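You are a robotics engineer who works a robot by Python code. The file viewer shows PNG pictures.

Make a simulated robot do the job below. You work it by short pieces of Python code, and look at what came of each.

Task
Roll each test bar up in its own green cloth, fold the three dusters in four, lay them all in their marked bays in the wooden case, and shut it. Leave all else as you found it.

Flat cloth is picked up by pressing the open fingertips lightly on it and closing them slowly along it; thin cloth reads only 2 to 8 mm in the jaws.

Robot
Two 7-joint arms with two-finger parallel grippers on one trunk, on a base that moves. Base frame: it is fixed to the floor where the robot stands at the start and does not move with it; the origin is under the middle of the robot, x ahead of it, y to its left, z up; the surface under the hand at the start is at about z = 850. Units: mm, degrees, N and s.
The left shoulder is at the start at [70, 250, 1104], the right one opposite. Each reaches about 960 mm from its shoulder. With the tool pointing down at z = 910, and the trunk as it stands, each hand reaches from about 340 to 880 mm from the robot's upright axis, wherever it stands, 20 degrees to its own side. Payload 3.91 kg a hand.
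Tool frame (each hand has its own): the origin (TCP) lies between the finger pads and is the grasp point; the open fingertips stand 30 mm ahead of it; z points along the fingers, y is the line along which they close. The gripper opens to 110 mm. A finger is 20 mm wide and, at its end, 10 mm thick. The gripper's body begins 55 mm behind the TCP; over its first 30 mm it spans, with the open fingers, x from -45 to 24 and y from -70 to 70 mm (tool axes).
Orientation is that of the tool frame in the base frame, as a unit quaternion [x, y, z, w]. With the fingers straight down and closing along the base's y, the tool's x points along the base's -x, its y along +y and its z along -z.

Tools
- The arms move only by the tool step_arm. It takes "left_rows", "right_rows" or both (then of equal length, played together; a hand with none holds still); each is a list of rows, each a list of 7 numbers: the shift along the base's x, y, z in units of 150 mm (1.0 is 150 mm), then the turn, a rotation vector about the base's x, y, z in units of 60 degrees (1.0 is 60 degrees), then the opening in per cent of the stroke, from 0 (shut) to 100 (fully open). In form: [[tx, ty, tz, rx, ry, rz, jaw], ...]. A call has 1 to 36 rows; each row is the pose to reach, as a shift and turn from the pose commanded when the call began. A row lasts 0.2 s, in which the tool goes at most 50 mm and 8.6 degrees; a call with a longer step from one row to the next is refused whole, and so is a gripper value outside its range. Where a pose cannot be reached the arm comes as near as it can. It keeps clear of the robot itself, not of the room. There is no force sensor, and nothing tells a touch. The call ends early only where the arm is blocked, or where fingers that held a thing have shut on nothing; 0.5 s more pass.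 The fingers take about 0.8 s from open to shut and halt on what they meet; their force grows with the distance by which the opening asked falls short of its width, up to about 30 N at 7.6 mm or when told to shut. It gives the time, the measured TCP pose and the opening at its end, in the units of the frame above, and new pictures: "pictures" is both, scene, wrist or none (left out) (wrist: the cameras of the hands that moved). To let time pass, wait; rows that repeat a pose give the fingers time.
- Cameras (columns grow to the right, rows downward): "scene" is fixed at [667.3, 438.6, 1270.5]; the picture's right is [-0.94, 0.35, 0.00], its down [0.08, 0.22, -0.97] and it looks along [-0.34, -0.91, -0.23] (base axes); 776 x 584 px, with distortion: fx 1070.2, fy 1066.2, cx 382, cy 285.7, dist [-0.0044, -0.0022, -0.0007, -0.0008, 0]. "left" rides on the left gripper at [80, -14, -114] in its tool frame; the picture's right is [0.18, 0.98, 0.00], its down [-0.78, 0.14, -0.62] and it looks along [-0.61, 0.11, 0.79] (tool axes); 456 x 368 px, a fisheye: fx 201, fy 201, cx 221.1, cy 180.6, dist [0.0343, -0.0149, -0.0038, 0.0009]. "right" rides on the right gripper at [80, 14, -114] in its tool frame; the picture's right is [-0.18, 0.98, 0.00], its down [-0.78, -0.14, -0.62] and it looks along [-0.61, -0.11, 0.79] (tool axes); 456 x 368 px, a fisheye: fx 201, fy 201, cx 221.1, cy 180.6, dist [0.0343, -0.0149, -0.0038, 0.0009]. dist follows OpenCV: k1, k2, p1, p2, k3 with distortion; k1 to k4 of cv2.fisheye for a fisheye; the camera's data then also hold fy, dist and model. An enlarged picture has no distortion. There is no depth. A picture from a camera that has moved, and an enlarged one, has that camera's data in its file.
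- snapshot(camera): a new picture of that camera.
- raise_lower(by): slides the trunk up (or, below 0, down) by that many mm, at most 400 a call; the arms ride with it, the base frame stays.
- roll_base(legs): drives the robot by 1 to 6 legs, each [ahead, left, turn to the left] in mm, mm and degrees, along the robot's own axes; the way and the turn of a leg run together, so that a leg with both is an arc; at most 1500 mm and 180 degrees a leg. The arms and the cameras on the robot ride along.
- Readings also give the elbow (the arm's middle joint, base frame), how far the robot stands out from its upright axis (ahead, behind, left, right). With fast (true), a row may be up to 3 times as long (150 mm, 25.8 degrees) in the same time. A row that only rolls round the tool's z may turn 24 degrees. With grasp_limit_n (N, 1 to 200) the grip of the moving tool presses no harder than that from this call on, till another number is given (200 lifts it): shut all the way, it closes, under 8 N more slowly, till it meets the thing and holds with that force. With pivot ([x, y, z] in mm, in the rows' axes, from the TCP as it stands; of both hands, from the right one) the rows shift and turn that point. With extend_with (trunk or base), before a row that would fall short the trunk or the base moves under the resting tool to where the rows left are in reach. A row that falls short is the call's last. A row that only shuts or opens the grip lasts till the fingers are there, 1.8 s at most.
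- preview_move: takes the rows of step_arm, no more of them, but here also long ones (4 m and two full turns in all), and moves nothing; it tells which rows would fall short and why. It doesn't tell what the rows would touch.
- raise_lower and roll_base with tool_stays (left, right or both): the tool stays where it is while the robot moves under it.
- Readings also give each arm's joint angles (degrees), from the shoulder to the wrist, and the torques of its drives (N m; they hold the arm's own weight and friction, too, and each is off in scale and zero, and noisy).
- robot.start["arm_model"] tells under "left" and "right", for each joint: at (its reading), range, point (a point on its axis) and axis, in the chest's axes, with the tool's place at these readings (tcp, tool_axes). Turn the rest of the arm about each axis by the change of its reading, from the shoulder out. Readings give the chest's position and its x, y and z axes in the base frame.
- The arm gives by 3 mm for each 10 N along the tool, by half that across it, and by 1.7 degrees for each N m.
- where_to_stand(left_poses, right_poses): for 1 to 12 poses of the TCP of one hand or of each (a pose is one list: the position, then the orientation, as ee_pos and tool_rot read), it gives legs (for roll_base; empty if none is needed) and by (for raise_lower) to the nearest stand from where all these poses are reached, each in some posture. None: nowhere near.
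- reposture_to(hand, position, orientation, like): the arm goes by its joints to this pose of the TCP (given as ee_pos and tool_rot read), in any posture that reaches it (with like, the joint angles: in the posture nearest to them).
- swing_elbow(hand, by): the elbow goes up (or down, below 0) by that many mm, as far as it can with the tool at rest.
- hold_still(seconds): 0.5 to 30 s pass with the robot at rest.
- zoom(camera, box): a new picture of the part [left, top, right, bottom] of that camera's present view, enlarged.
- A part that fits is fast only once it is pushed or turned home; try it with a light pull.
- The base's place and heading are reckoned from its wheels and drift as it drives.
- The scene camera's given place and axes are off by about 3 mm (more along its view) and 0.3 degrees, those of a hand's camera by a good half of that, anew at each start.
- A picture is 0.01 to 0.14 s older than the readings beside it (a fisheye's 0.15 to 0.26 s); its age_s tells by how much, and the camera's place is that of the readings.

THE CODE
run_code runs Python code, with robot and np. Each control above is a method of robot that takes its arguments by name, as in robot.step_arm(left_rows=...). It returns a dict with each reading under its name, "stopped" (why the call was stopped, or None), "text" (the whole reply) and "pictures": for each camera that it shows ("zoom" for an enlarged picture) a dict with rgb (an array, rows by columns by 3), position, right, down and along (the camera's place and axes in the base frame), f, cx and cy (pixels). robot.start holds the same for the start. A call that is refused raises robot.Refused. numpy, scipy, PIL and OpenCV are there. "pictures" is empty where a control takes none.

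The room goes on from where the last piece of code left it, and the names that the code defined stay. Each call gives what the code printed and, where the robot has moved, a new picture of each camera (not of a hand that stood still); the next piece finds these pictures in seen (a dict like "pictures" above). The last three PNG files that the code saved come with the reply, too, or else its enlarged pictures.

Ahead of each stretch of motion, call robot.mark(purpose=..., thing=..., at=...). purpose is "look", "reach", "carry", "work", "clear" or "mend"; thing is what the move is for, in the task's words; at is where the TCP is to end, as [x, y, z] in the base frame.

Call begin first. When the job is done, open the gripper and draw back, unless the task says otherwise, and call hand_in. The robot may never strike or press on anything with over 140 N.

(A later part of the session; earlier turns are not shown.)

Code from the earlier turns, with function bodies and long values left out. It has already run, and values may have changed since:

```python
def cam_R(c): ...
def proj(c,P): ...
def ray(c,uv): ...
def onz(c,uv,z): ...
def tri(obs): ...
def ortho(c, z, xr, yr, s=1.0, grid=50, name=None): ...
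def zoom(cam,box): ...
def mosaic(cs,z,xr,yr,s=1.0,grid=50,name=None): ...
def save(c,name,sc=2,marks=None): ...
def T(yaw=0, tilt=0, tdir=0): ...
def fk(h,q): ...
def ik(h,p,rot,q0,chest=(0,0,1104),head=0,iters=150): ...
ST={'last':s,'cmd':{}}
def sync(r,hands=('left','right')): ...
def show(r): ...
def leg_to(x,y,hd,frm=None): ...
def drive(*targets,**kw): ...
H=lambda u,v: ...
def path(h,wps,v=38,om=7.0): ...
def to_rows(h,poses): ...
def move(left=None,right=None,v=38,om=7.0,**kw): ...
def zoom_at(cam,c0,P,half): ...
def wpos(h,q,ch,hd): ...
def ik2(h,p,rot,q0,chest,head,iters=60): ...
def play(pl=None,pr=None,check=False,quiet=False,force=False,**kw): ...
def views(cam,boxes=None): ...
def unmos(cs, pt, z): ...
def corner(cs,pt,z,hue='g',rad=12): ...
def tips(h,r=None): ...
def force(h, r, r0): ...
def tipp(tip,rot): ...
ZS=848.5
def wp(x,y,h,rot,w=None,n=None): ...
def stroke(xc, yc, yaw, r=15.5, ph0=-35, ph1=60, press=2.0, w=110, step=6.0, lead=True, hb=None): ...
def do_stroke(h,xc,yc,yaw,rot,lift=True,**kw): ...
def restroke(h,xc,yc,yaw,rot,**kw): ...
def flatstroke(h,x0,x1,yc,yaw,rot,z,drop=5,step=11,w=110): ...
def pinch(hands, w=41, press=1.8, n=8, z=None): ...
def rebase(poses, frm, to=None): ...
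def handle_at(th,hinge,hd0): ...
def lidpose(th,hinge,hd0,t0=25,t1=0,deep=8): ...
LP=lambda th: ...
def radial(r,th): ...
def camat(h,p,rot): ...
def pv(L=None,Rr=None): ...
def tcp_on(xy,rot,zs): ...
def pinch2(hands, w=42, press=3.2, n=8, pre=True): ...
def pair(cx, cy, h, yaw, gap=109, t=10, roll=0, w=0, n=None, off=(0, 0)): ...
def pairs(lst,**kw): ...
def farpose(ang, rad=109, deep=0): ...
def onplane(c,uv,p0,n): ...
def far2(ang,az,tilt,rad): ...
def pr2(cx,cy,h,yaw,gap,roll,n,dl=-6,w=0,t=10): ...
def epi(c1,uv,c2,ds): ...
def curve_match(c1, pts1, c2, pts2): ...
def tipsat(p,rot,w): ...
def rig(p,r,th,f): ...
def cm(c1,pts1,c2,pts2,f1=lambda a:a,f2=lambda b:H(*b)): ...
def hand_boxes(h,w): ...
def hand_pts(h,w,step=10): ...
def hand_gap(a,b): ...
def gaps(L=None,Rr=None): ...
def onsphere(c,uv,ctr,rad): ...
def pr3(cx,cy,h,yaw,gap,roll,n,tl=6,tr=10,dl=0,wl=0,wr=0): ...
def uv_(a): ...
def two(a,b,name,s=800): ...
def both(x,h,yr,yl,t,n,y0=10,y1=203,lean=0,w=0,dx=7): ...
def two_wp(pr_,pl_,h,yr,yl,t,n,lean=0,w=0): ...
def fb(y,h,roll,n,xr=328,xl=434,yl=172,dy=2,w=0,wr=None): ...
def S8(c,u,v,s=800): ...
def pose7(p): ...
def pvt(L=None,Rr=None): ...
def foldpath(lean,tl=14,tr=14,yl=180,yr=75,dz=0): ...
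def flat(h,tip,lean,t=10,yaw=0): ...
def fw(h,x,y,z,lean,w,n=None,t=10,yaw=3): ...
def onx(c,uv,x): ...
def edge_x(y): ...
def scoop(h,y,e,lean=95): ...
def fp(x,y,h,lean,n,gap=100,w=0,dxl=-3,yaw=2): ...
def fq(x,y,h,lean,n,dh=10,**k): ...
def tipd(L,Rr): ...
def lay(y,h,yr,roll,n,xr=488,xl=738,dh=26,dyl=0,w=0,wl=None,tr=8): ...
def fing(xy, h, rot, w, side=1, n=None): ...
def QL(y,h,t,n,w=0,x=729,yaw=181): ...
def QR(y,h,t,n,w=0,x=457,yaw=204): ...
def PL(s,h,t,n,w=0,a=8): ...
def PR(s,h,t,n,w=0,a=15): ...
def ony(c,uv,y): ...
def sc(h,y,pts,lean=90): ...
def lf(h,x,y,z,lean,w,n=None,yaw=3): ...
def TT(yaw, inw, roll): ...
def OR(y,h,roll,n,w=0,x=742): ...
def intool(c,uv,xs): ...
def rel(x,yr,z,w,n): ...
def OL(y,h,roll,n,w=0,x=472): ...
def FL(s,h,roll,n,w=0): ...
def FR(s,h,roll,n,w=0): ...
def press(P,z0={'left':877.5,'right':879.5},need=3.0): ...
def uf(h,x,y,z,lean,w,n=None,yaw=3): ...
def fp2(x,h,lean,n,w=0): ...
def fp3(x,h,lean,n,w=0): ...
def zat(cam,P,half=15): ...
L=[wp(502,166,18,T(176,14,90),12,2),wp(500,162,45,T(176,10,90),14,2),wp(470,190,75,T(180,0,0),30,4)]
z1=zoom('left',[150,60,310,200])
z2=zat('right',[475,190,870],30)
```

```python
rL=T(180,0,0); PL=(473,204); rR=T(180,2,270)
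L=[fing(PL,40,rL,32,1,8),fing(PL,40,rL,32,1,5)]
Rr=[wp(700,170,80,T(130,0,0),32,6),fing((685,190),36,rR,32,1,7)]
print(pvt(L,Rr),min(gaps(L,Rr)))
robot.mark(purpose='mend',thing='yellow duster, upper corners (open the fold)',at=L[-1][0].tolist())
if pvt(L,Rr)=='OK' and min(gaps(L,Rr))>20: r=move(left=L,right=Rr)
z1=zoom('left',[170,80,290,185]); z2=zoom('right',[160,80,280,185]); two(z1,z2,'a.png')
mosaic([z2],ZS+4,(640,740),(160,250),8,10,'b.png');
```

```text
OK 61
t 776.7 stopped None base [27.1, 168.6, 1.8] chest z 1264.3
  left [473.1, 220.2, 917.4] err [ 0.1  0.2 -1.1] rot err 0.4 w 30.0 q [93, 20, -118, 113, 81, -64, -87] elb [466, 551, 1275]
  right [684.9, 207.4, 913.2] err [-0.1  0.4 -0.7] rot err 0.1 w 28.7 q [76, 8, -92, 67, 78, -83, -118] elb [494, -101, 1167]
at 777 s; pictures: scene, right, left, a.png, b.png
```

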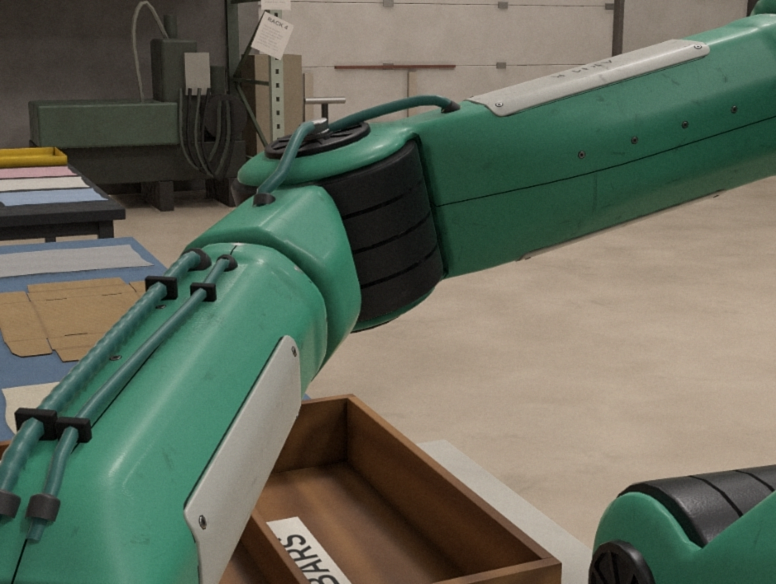

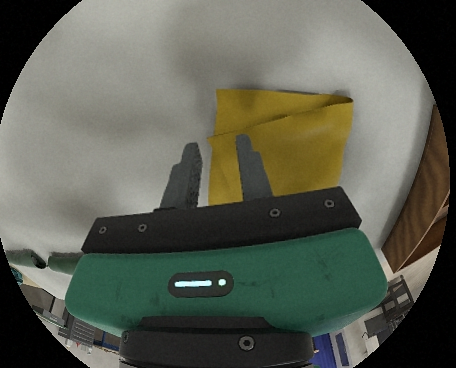

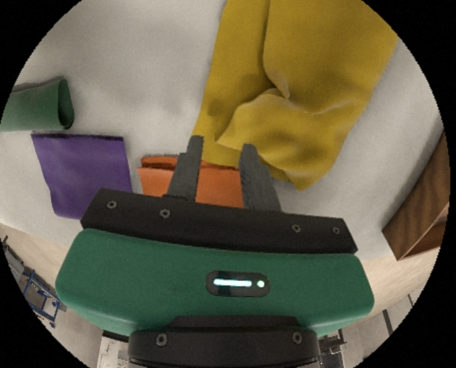

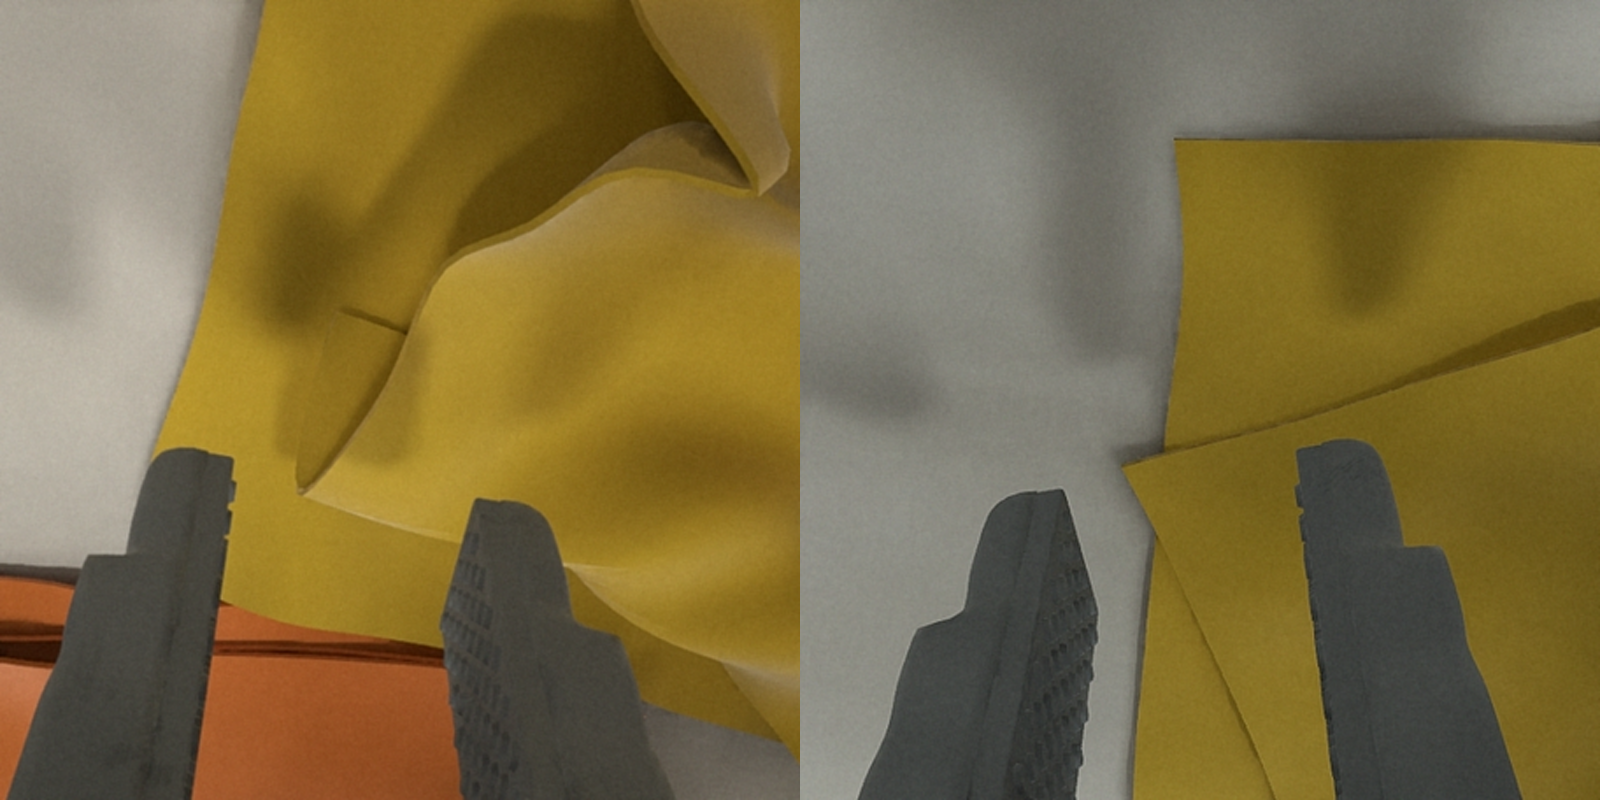

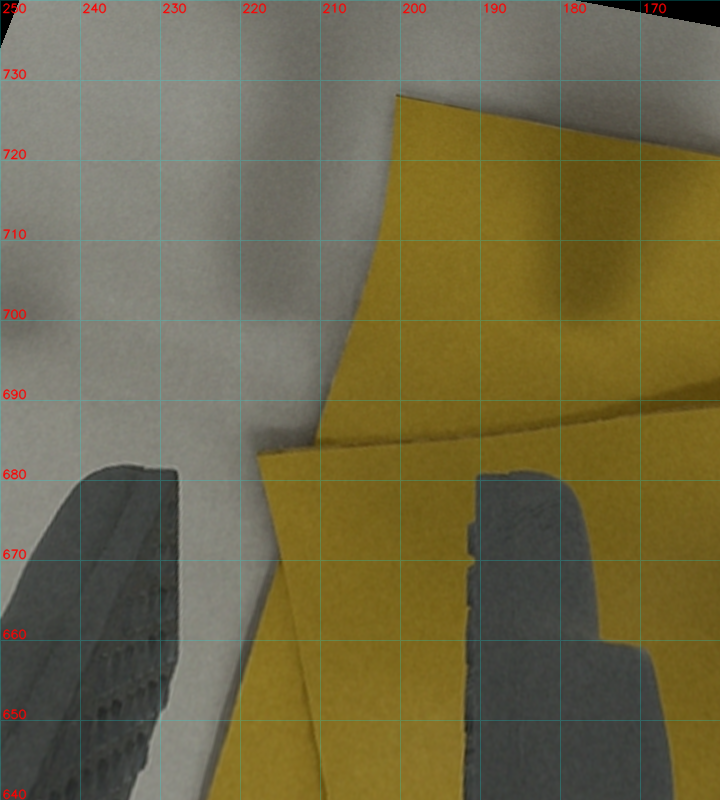

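```python
rL=T(180,0,0); rR=T(180,0,0); PL=(473,203); PR=(676,199)
r0=move(left=[fing(PL,9,rL,30,1,3)],right=[fing(PR,9,rR,28,1,3)],quiet=True)
hl,hr=2.5,3.5
for it in range(4):
    r=move(left=[fing(PL,hl,rL,30,1,1)],right=[fing(PR,hr,rR,28,1,1)],quiet=True)
    Fl=force('left',r,r0)[2]; Fr=force('right',r,r0)[2]
    el=r['left_ee_pos'][2]-ST['cmd']['left'][0][2]; er=r['right_ee_pos'][2]-ST['cmd']['right'][0][2]
    print(hl,hr,Fl,Fr,round(el,1),round(er,1))
    okl=Fl>3 and el>0.1; okr=Fr>3 and er>0.1
    if okl and okr: break
    if not okl: hl-=1.2
    if not okr: hr-=1.2
r=move(left=[fing(PL,hl,rL,22,1,2),fing(PL,hl,rL,13,1,2)],right=[fing(PR,hr,rR,21,1,2),fing(PR,hr,rR,13,1,2)],quiet=True)
z1=zoom('left',[185,110,265,190]); z2=zoom('right',[175,110,255,190]); two(z1,z2,'a.png')
```

```text
2.5 3.5 0.2 -0.2 -0.6 -0.1
1.3 2.3 1.5 0.6 -0.5 0.1
0.10000000000000009 1.0999999999999999 5.0 1.6 0.6 -0.0
0.10000000000000009 -0.10000000000000009 5.6 3.9 0.6 1.0
at 781 s; pictures: scene, right, left, a.png
```

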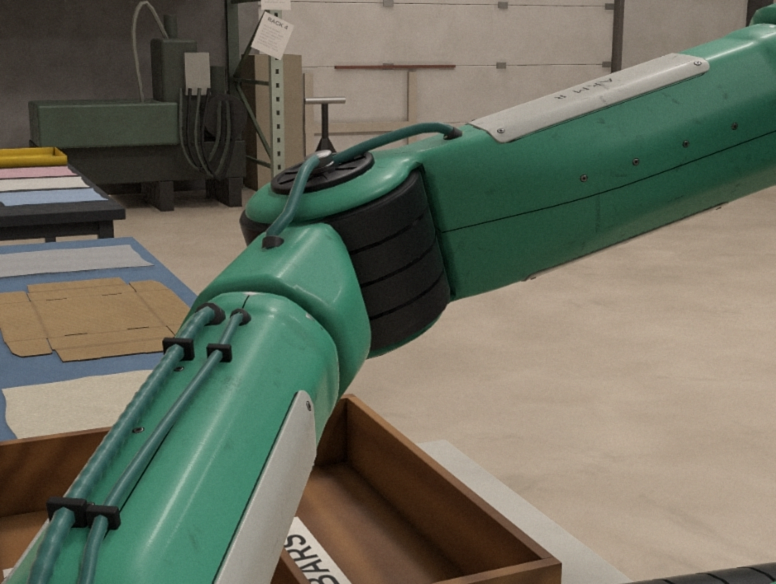

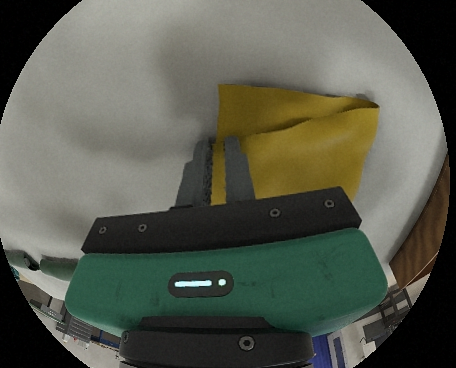

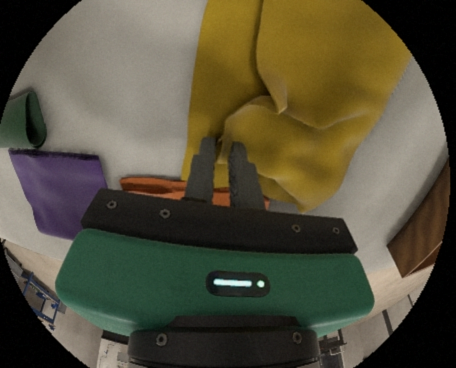

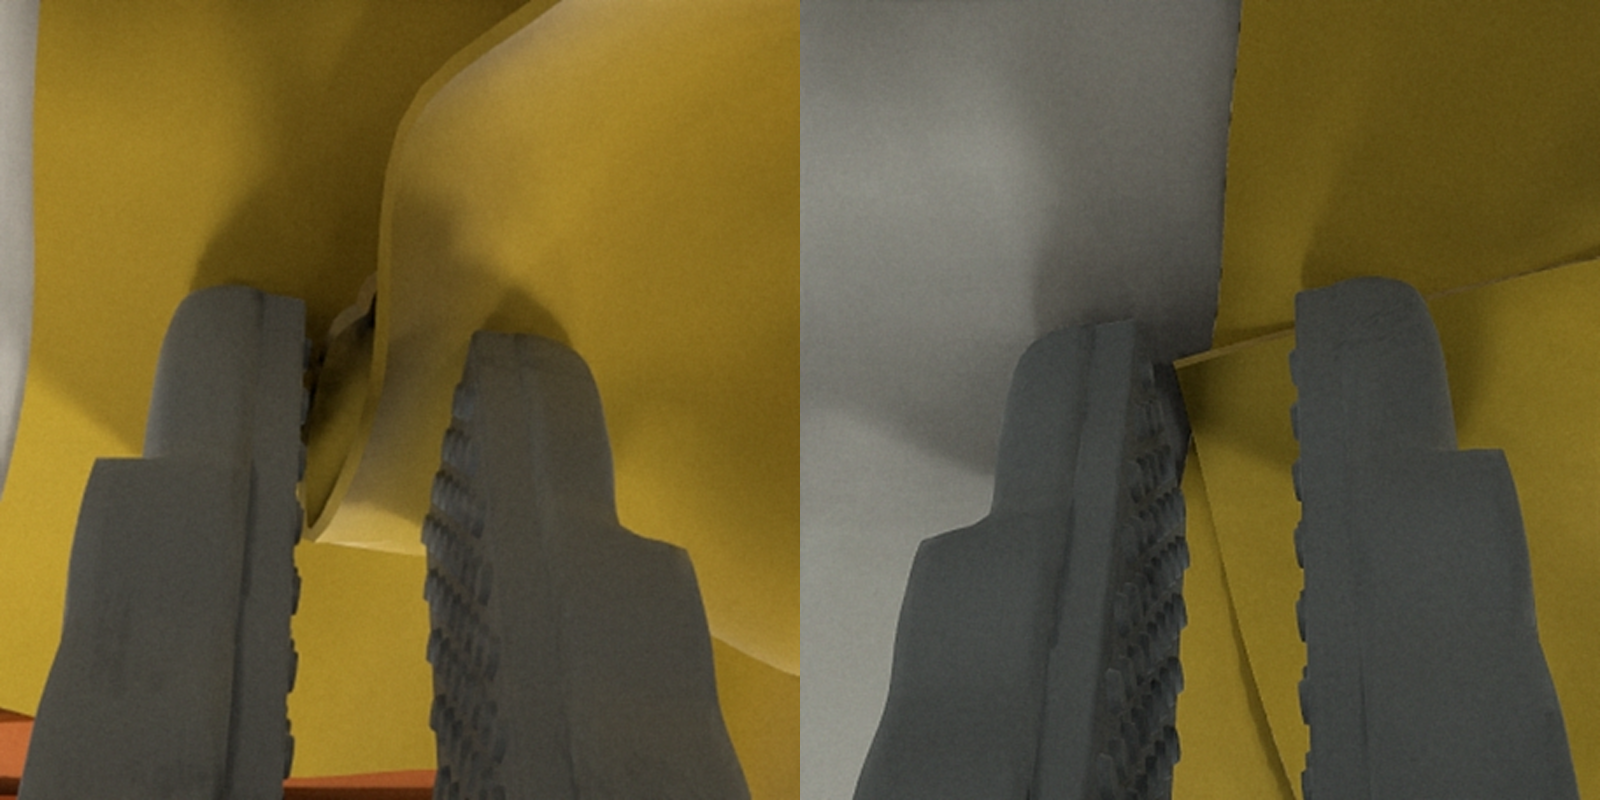

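```python
r=move(left=[fing(PL,hl+0.5,rL,0,1,3)],right=[fing(PR,hr-0.3,rR,7,1,3)],quiet=True); print(r['left_width'],r['right_width'])
z1=zoom('left',[185,110,265,190]); z2=zoom('right',[175,110,255,190]); two(z1,z2,'a.png')
```

```text
3.0 8.4
at 782 s; pictures: scene, right, left, a.png
```

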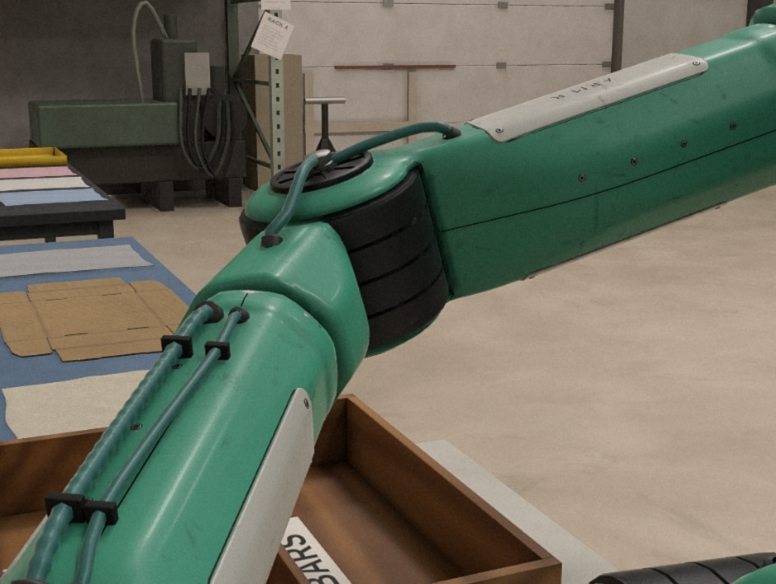

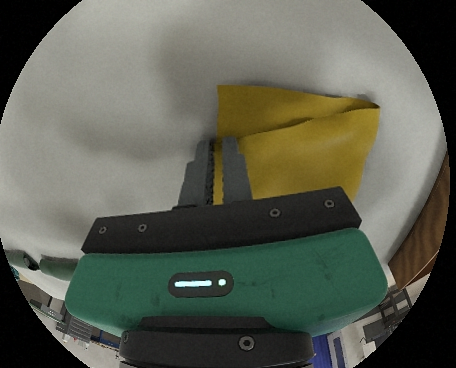

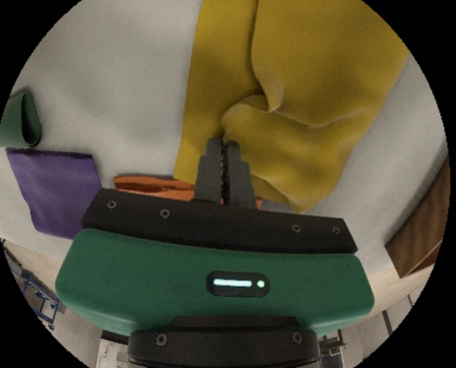

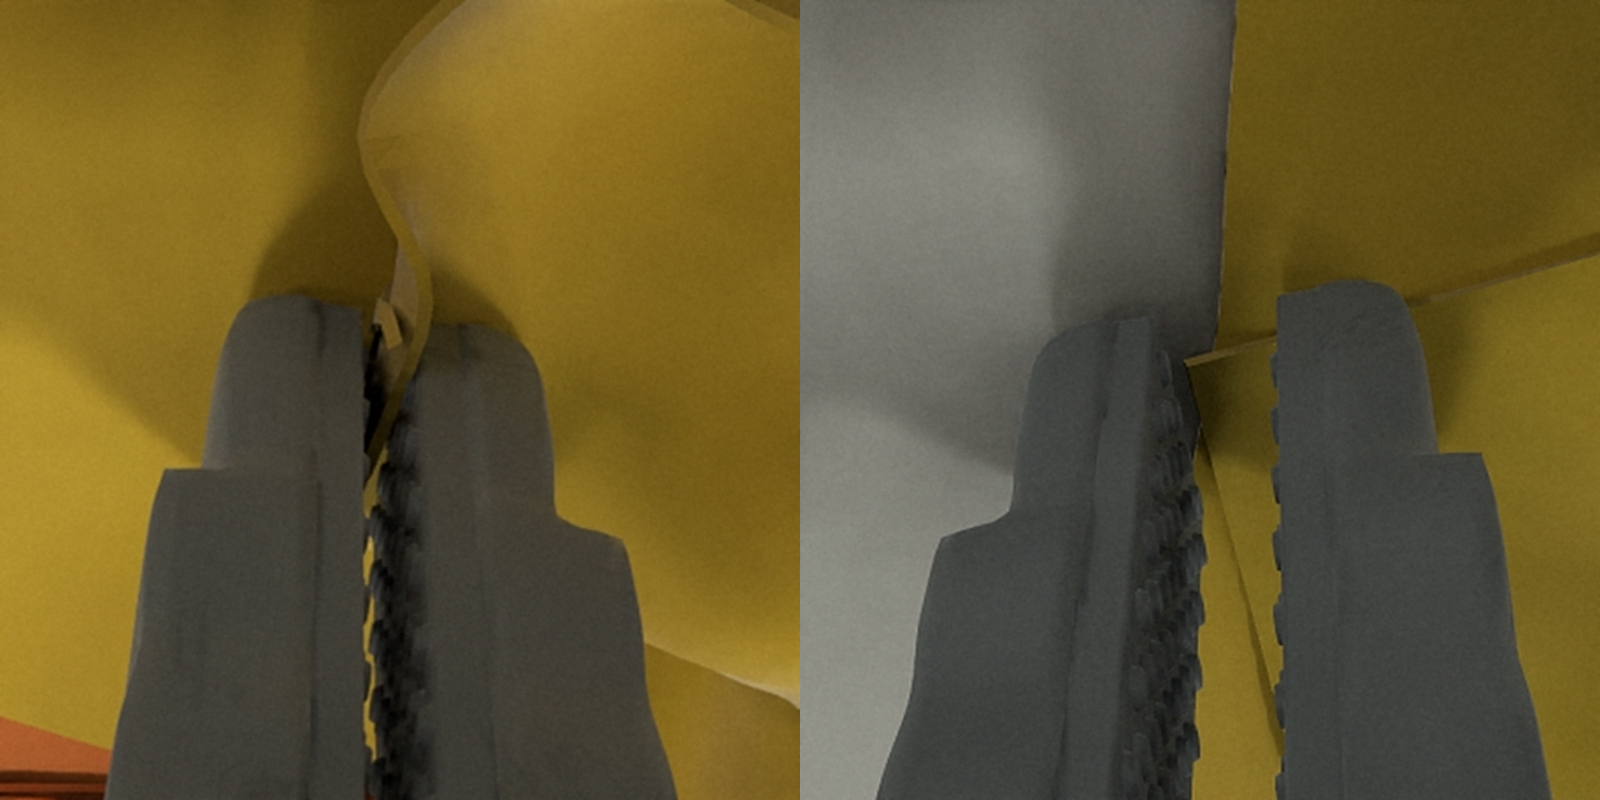

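```python
PR=(674,185)
r0=move(right=[fing((676,199),7,rR,12,1,1),fing(PR,7,rR,31,1,3)],quiet=True)
r=move(right=[fing(PR,-1.8,rR,31,1,2)],quiet=True); print(force('right',r,r0), r['right_ee_pos'])
z1=zoom('right',[175,110,255,190])
r=move(right=[fing(PR,-1.8,rR,24,1,2),fing(PR,-1.8,rR,15,1,2)],quiet=True); print(force('right',r,r0), r['right_ee_pos'],r['right_width'])
z2=zoom('right',[175,110,255,190]); two(z1,z2,'a.png')
```

```text
[-0.7 -1.9  6.8] [674.3, 201.2, 879.4]
[-0.2  0.7  6.8] [674.3, 194.2, 879.6] 13.5
at 785 s; pictures: scene, right, a.png
```

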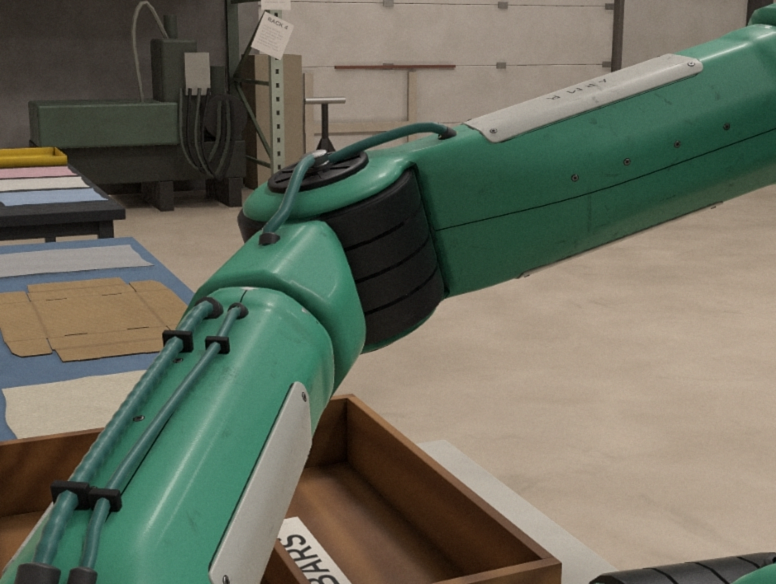

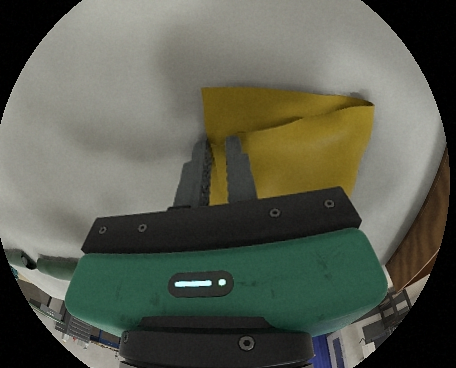

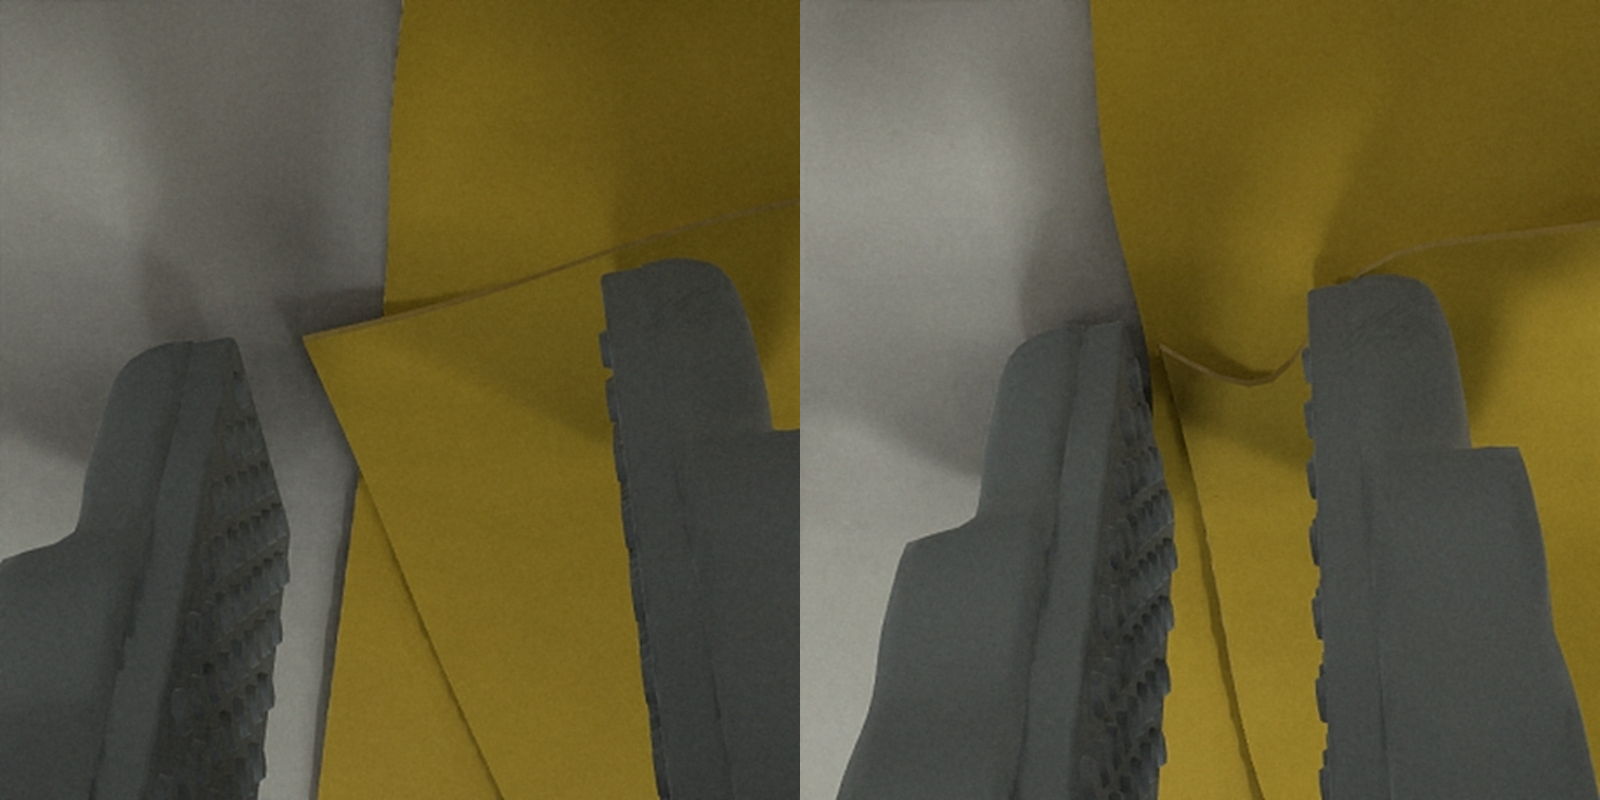

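```python
rR2=T(180,5,90)
r=move(right=[fing(PR,-1.5,rR,30,1,2),fing(PR,-1.0,rR2,30,1,2)],quiet=True); print(force('right',r,r0), r['right_ee_pos'],r['right_width'])
z1=zoom('right',[175,110,255,190]); z2=zat('left',[680,210,853],12); two(z1,z2,'a.png')
```

```text
[ 0.9 -0.3  3.6] [674.0, 197.7, 881.0] 27.2
at 786 s; pictures: scene, right, a.png
```

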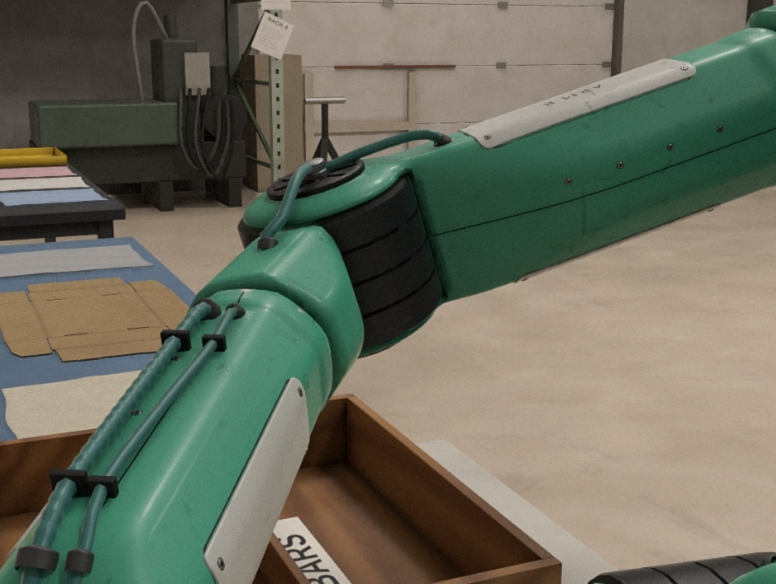

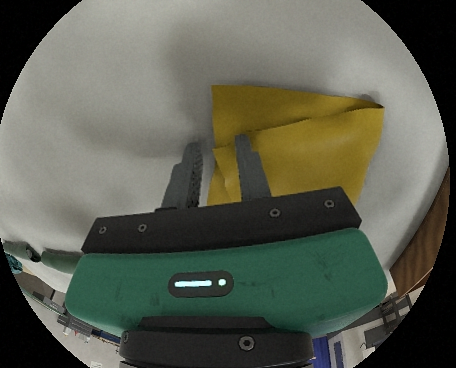

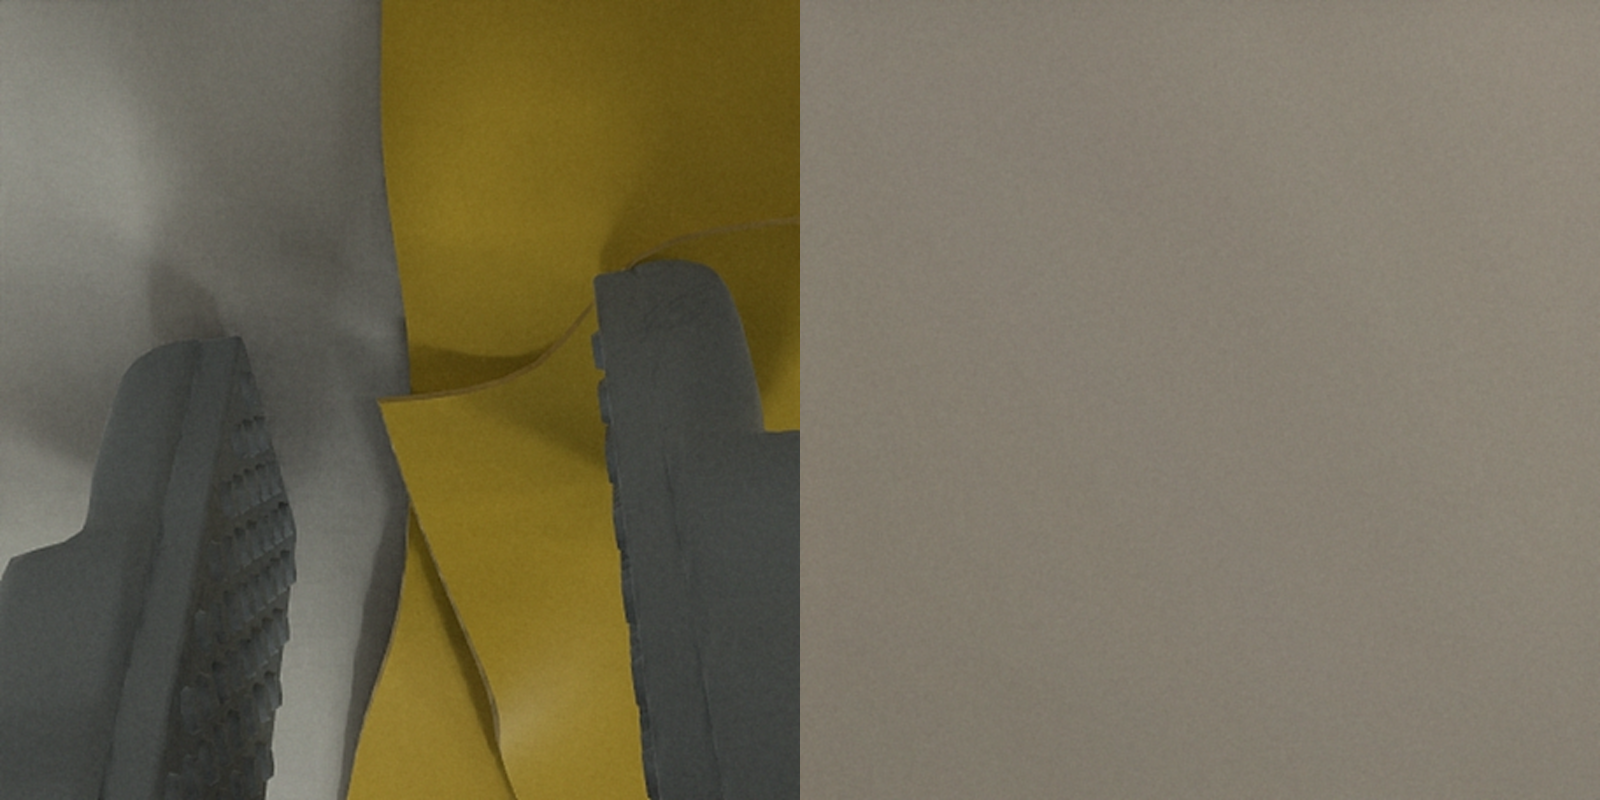

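```python
rR3=T(180,16,90); PR=(674,184)
r=move(right=[fing(PR,0.8,rR3,27,1,3)],quiet=True); print(force('right',r,r0), r['right_ee_pos'],r['right_width'],tips('right').round(1)[:4])
r=move(right=[fing(PR,0.8,rR3,12,1,3)],quiet=True); z1=zoom('right',[175,110,255,190]); print(r['right_width'])
z2=zoom('right',[140,60,340,260]); two(z1,z2,'a.png')
```

```text
[1.9 1.1 3.9] [674.0, 188.8, 884.3] 23.9 [[684.1 185.5 852.2]
 [684.1 175.9 849.4]
 [684.2 208.5 858.8]
 [684.2 218.1 861.5]]
10.3
at 788 s; pictures: scene, right, a.png
```

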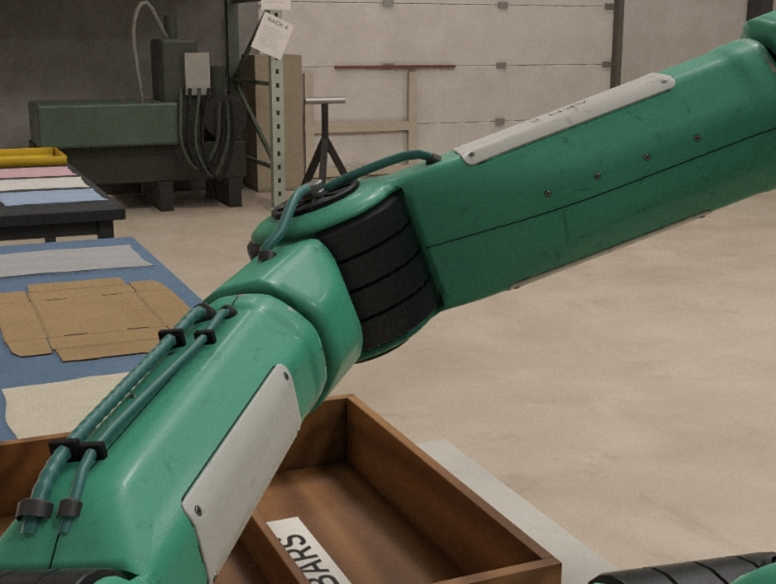

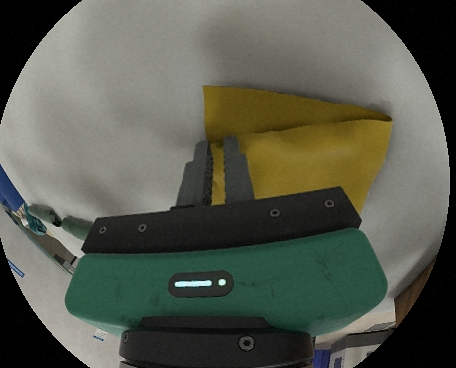

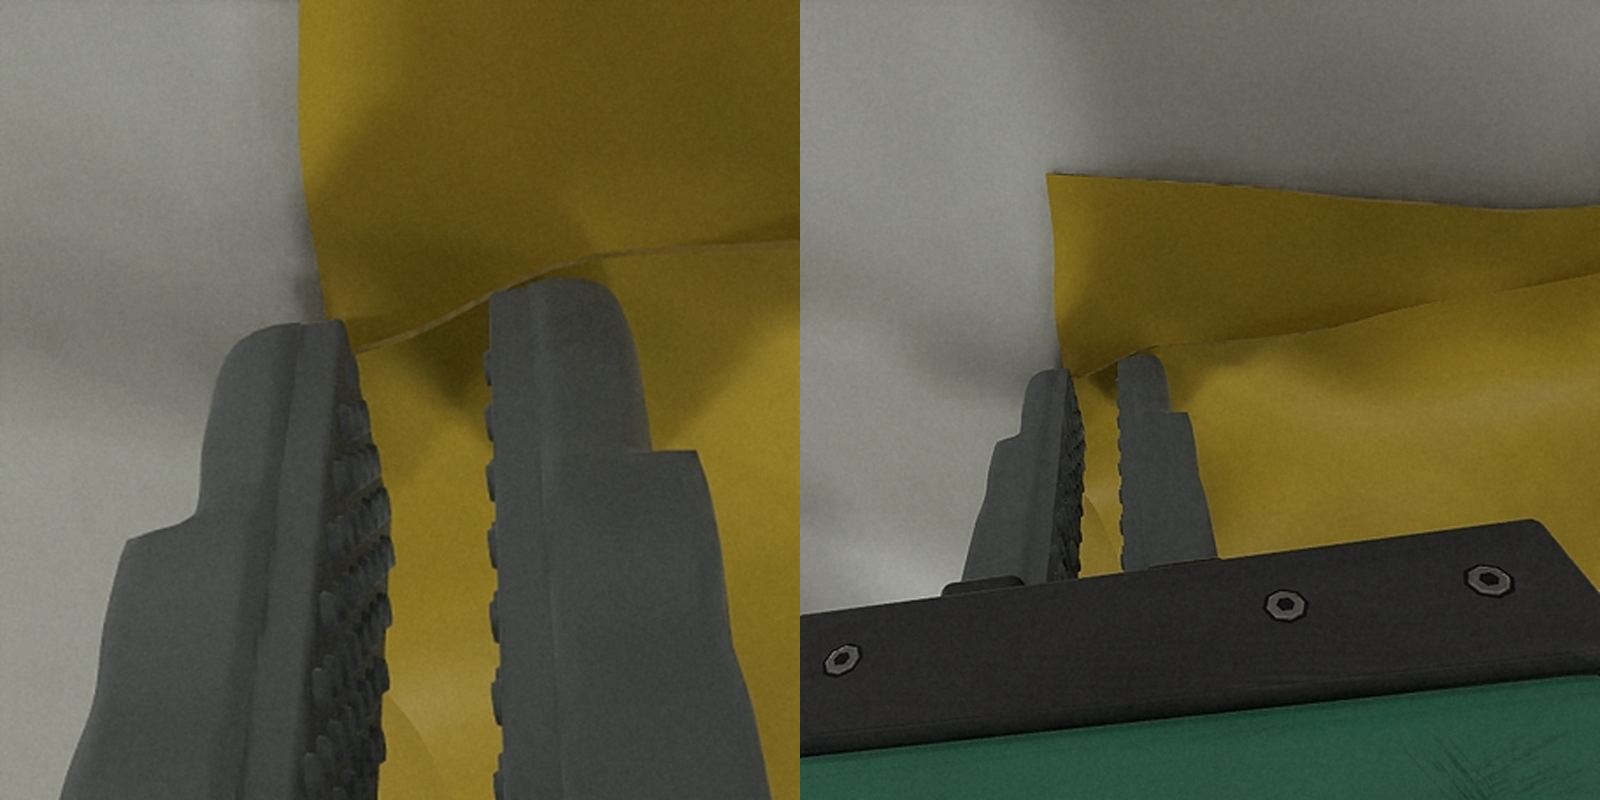

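```python
rR3=T(180,8,90)
r=move(right=[fing(PR,0.8,T(180,16,90),27,1,2),fing(PR,-0.8,rR3,27,1,2)],quiet=True); print(force('right',r,r0), r['right_ee_pos'],r['right_width'],tips('right').round(1)[:4])
z1=zoom('right',[175,110,255,190])
r=move(right=[fing(PR,-0.8,rR3,13,1,3)],quiet=True); print(r['right_width'],tips('right').round(1)[:4])
z2=zoom('right',[175,110,255,190]); two(z1,z2,'a.png')
```

```text
[-0.4 -0.3  6. ] [674.5, 193.8, 882.1] 24.1 [[684.5 186.  850.7]
 [684.5 176.1 849.3]
 [684.5 209.9 854.1]
 [684.5 219.8 855.5]]
10.6 [[684.  186.9 850.6]
 [684.  177.  849.2]
 [684.  197.4 852.1]
 [684.  207.3 853.5]]
at 790 s; pictures: scene, right, a.png
```

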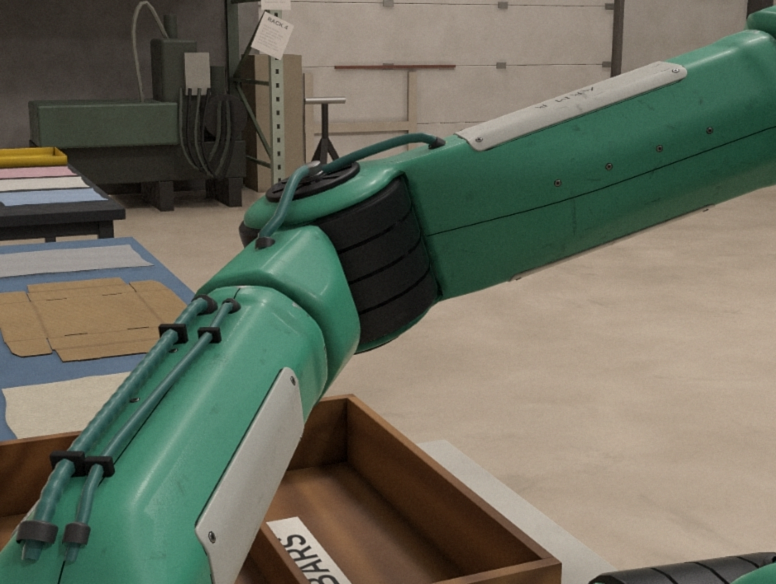

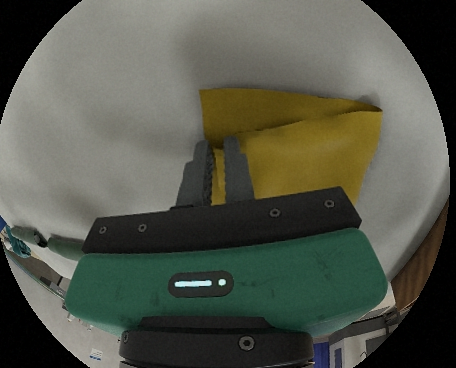

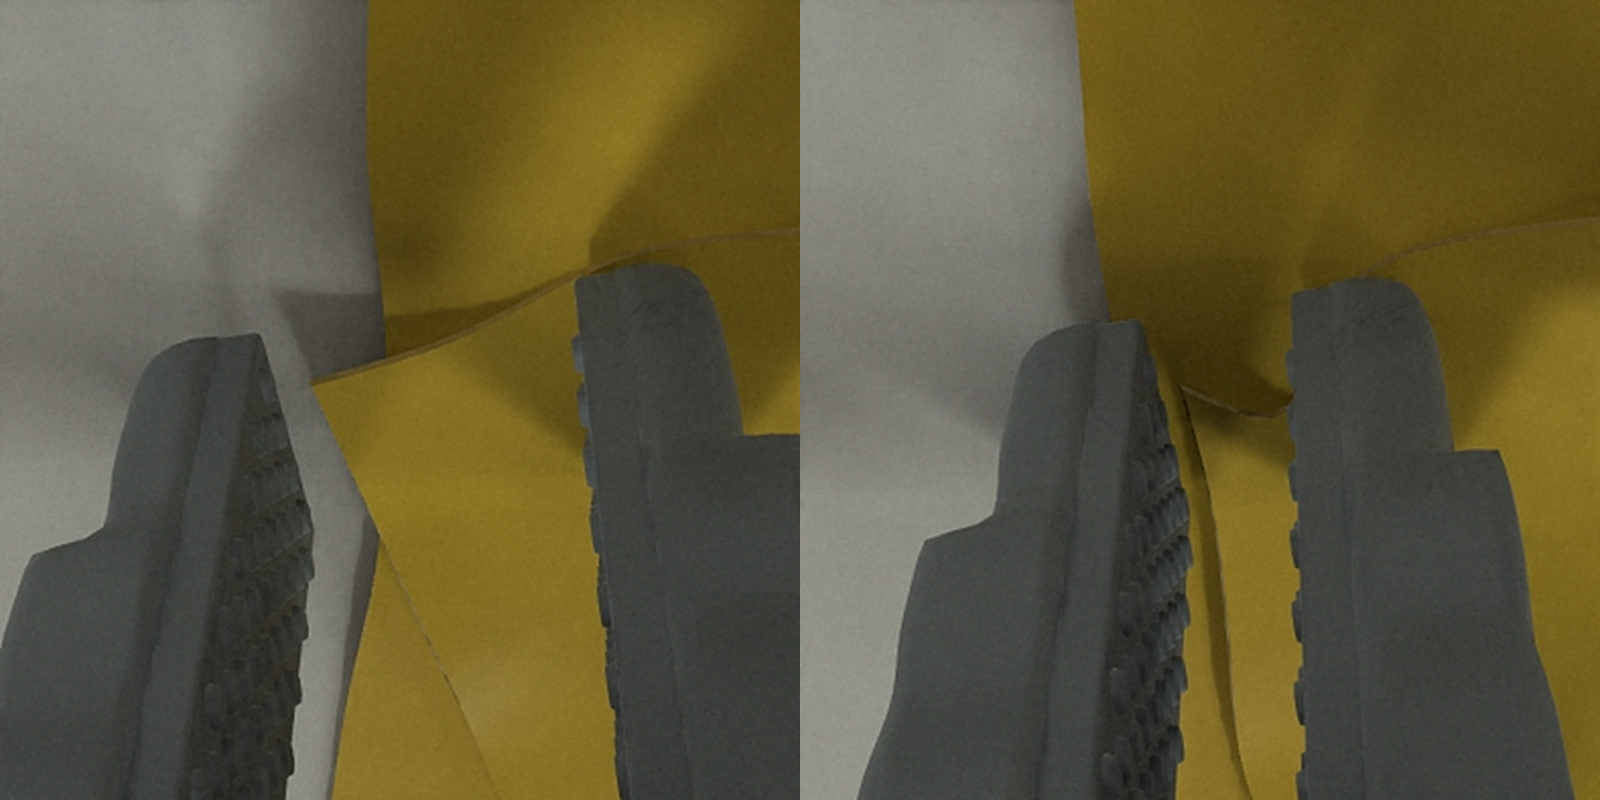

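```python
r=move(right=[fing(PR,0.0,rR3,0,1,3)],quiet=True); print(r['left_width'],r['right_width'])
L=[wp(470,200,25,T(180,0,0),0,3),wp(468,196,55,T(180,0,0),0,2)]; Rr=[wp(678,186,25,T(180,4,90),0,3),wp(684,190,55,T(180,0,0),0,2)]
if 1<r['right_width']<3.2:
    robot.mark(purpose='mend',thing='yellow duster (open the fold)',at=L[-1][0].tolist()); print(tipd(L,Rr),min(gaps(L,Rr))); r=move(left=L,right=Rr)
z1=zoom('left',[120,20,340,220]); z2=zoom('right',[120,20,340,220]); two(z1,z2,'a.png')
```

```text
2.9 3.0
[203, 206, 208, 213, 216] 52
t 792.7 stopped None base [27.1, 168.6, 1.8] chest z 1262.9
  left [468.1, 195.8, 932.2] err [ 0.1 -0.2 -1.3] rot err 0.4 w 2.9 q [94, 17, -117, 113, 83, -65, -85] elb [472, 532, 1283]
  right [684.3, 190.7, 933.6] err [0.3 0.7 0.1] rot err 0.3 w 1.7 q [78, 12, -91, 72, 79, -82, -117] elb [494, -127, 1177]
at 793 s; pictures: scene, right, left, a.png
```

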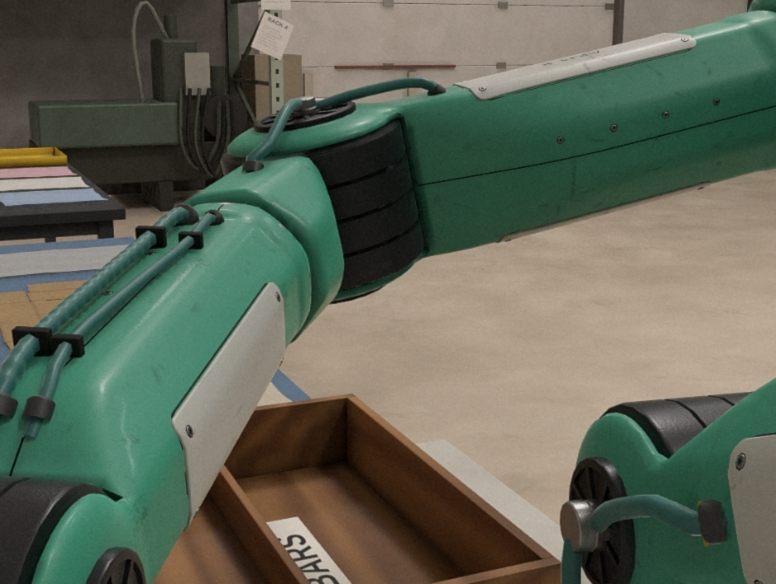

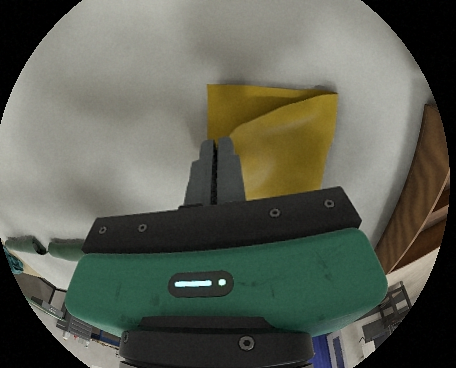

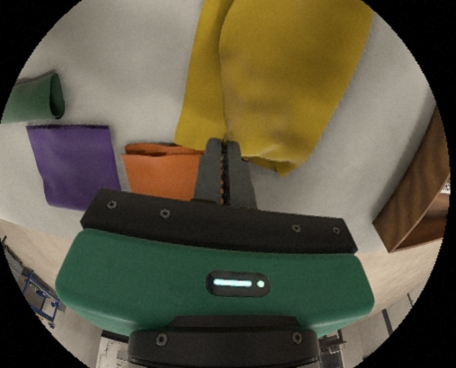

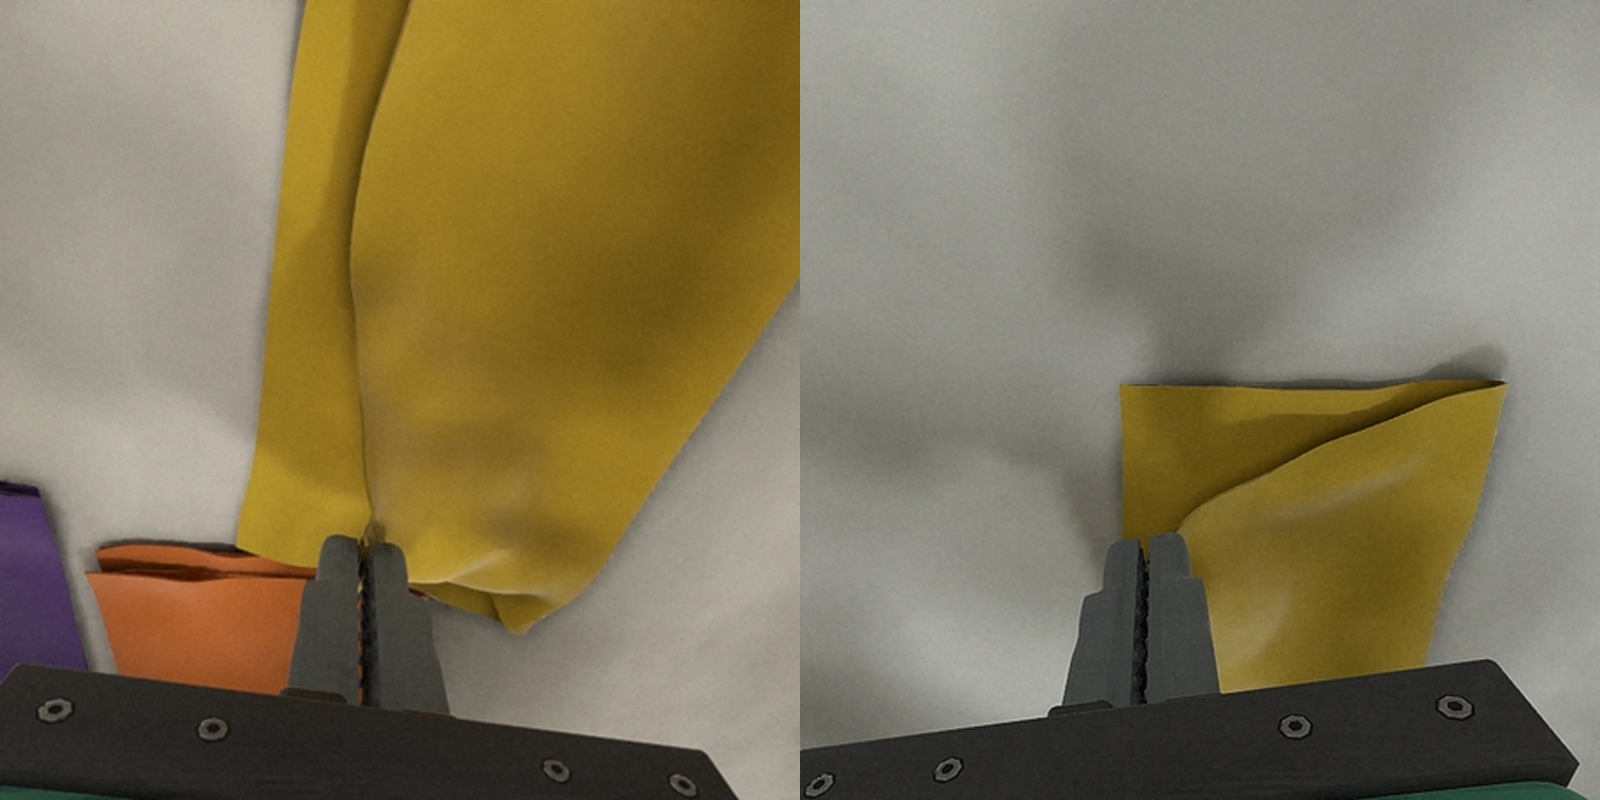

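```python
def OL2(y,h,roll,n,w=0,x=495,inw=6): return wp(x,y,h,TT(180,inw,roll),w,n)
L=[OL2(190,130,0,3,x=480,inw=2),OL2(200,240,0,3,x=492),OL2(240,322,0,3),OL2(298,320,0,4)]
Rr=[OR(185,130,0,3,x=708),OR(198,240,0,3,x=724),OR(240,322,0,3,x=728),OR(298,320,0,4,x=728)]
print(pvt(L,Rr),min(gaps(L,Rr)),tipd(L,Rr))
if pvt(L,Rr)=='OK' and min(gaps(L,Rr))>20: r=move(left=L,right=Rr,v=45)
z1=robot.snapshot(camera='left')['pictures']['left']; z2=robot.snapshot(camera='right')['pictures']['right']; two(z1,z2,'a.png')
```

```text
OK 72 [219, 224, 228, 230, 231, 232, 233, 233, 233, 233, 233, 233, 233]
t 796.6 stopped None base [27.1, 168.6, 1.8] chest z 1263.9
  left [492.3, 298.0, 1198.1] err [ 0.4  0.  -0.2] rot err 0.4 w 2.9 q [117, 37, -100, 120, 106, -84, -101] elb [376, 655, 1412]
  right [730.0, 298.8, 1198.4] err [ 0.4  0.8 -0.1] rot err 0.3 w 1.7 q [98, -11, -80, 37, 90, -103, -129] elb [487, 30, 1321]
at 797 s; pictures: scene, right, left, a.png
```

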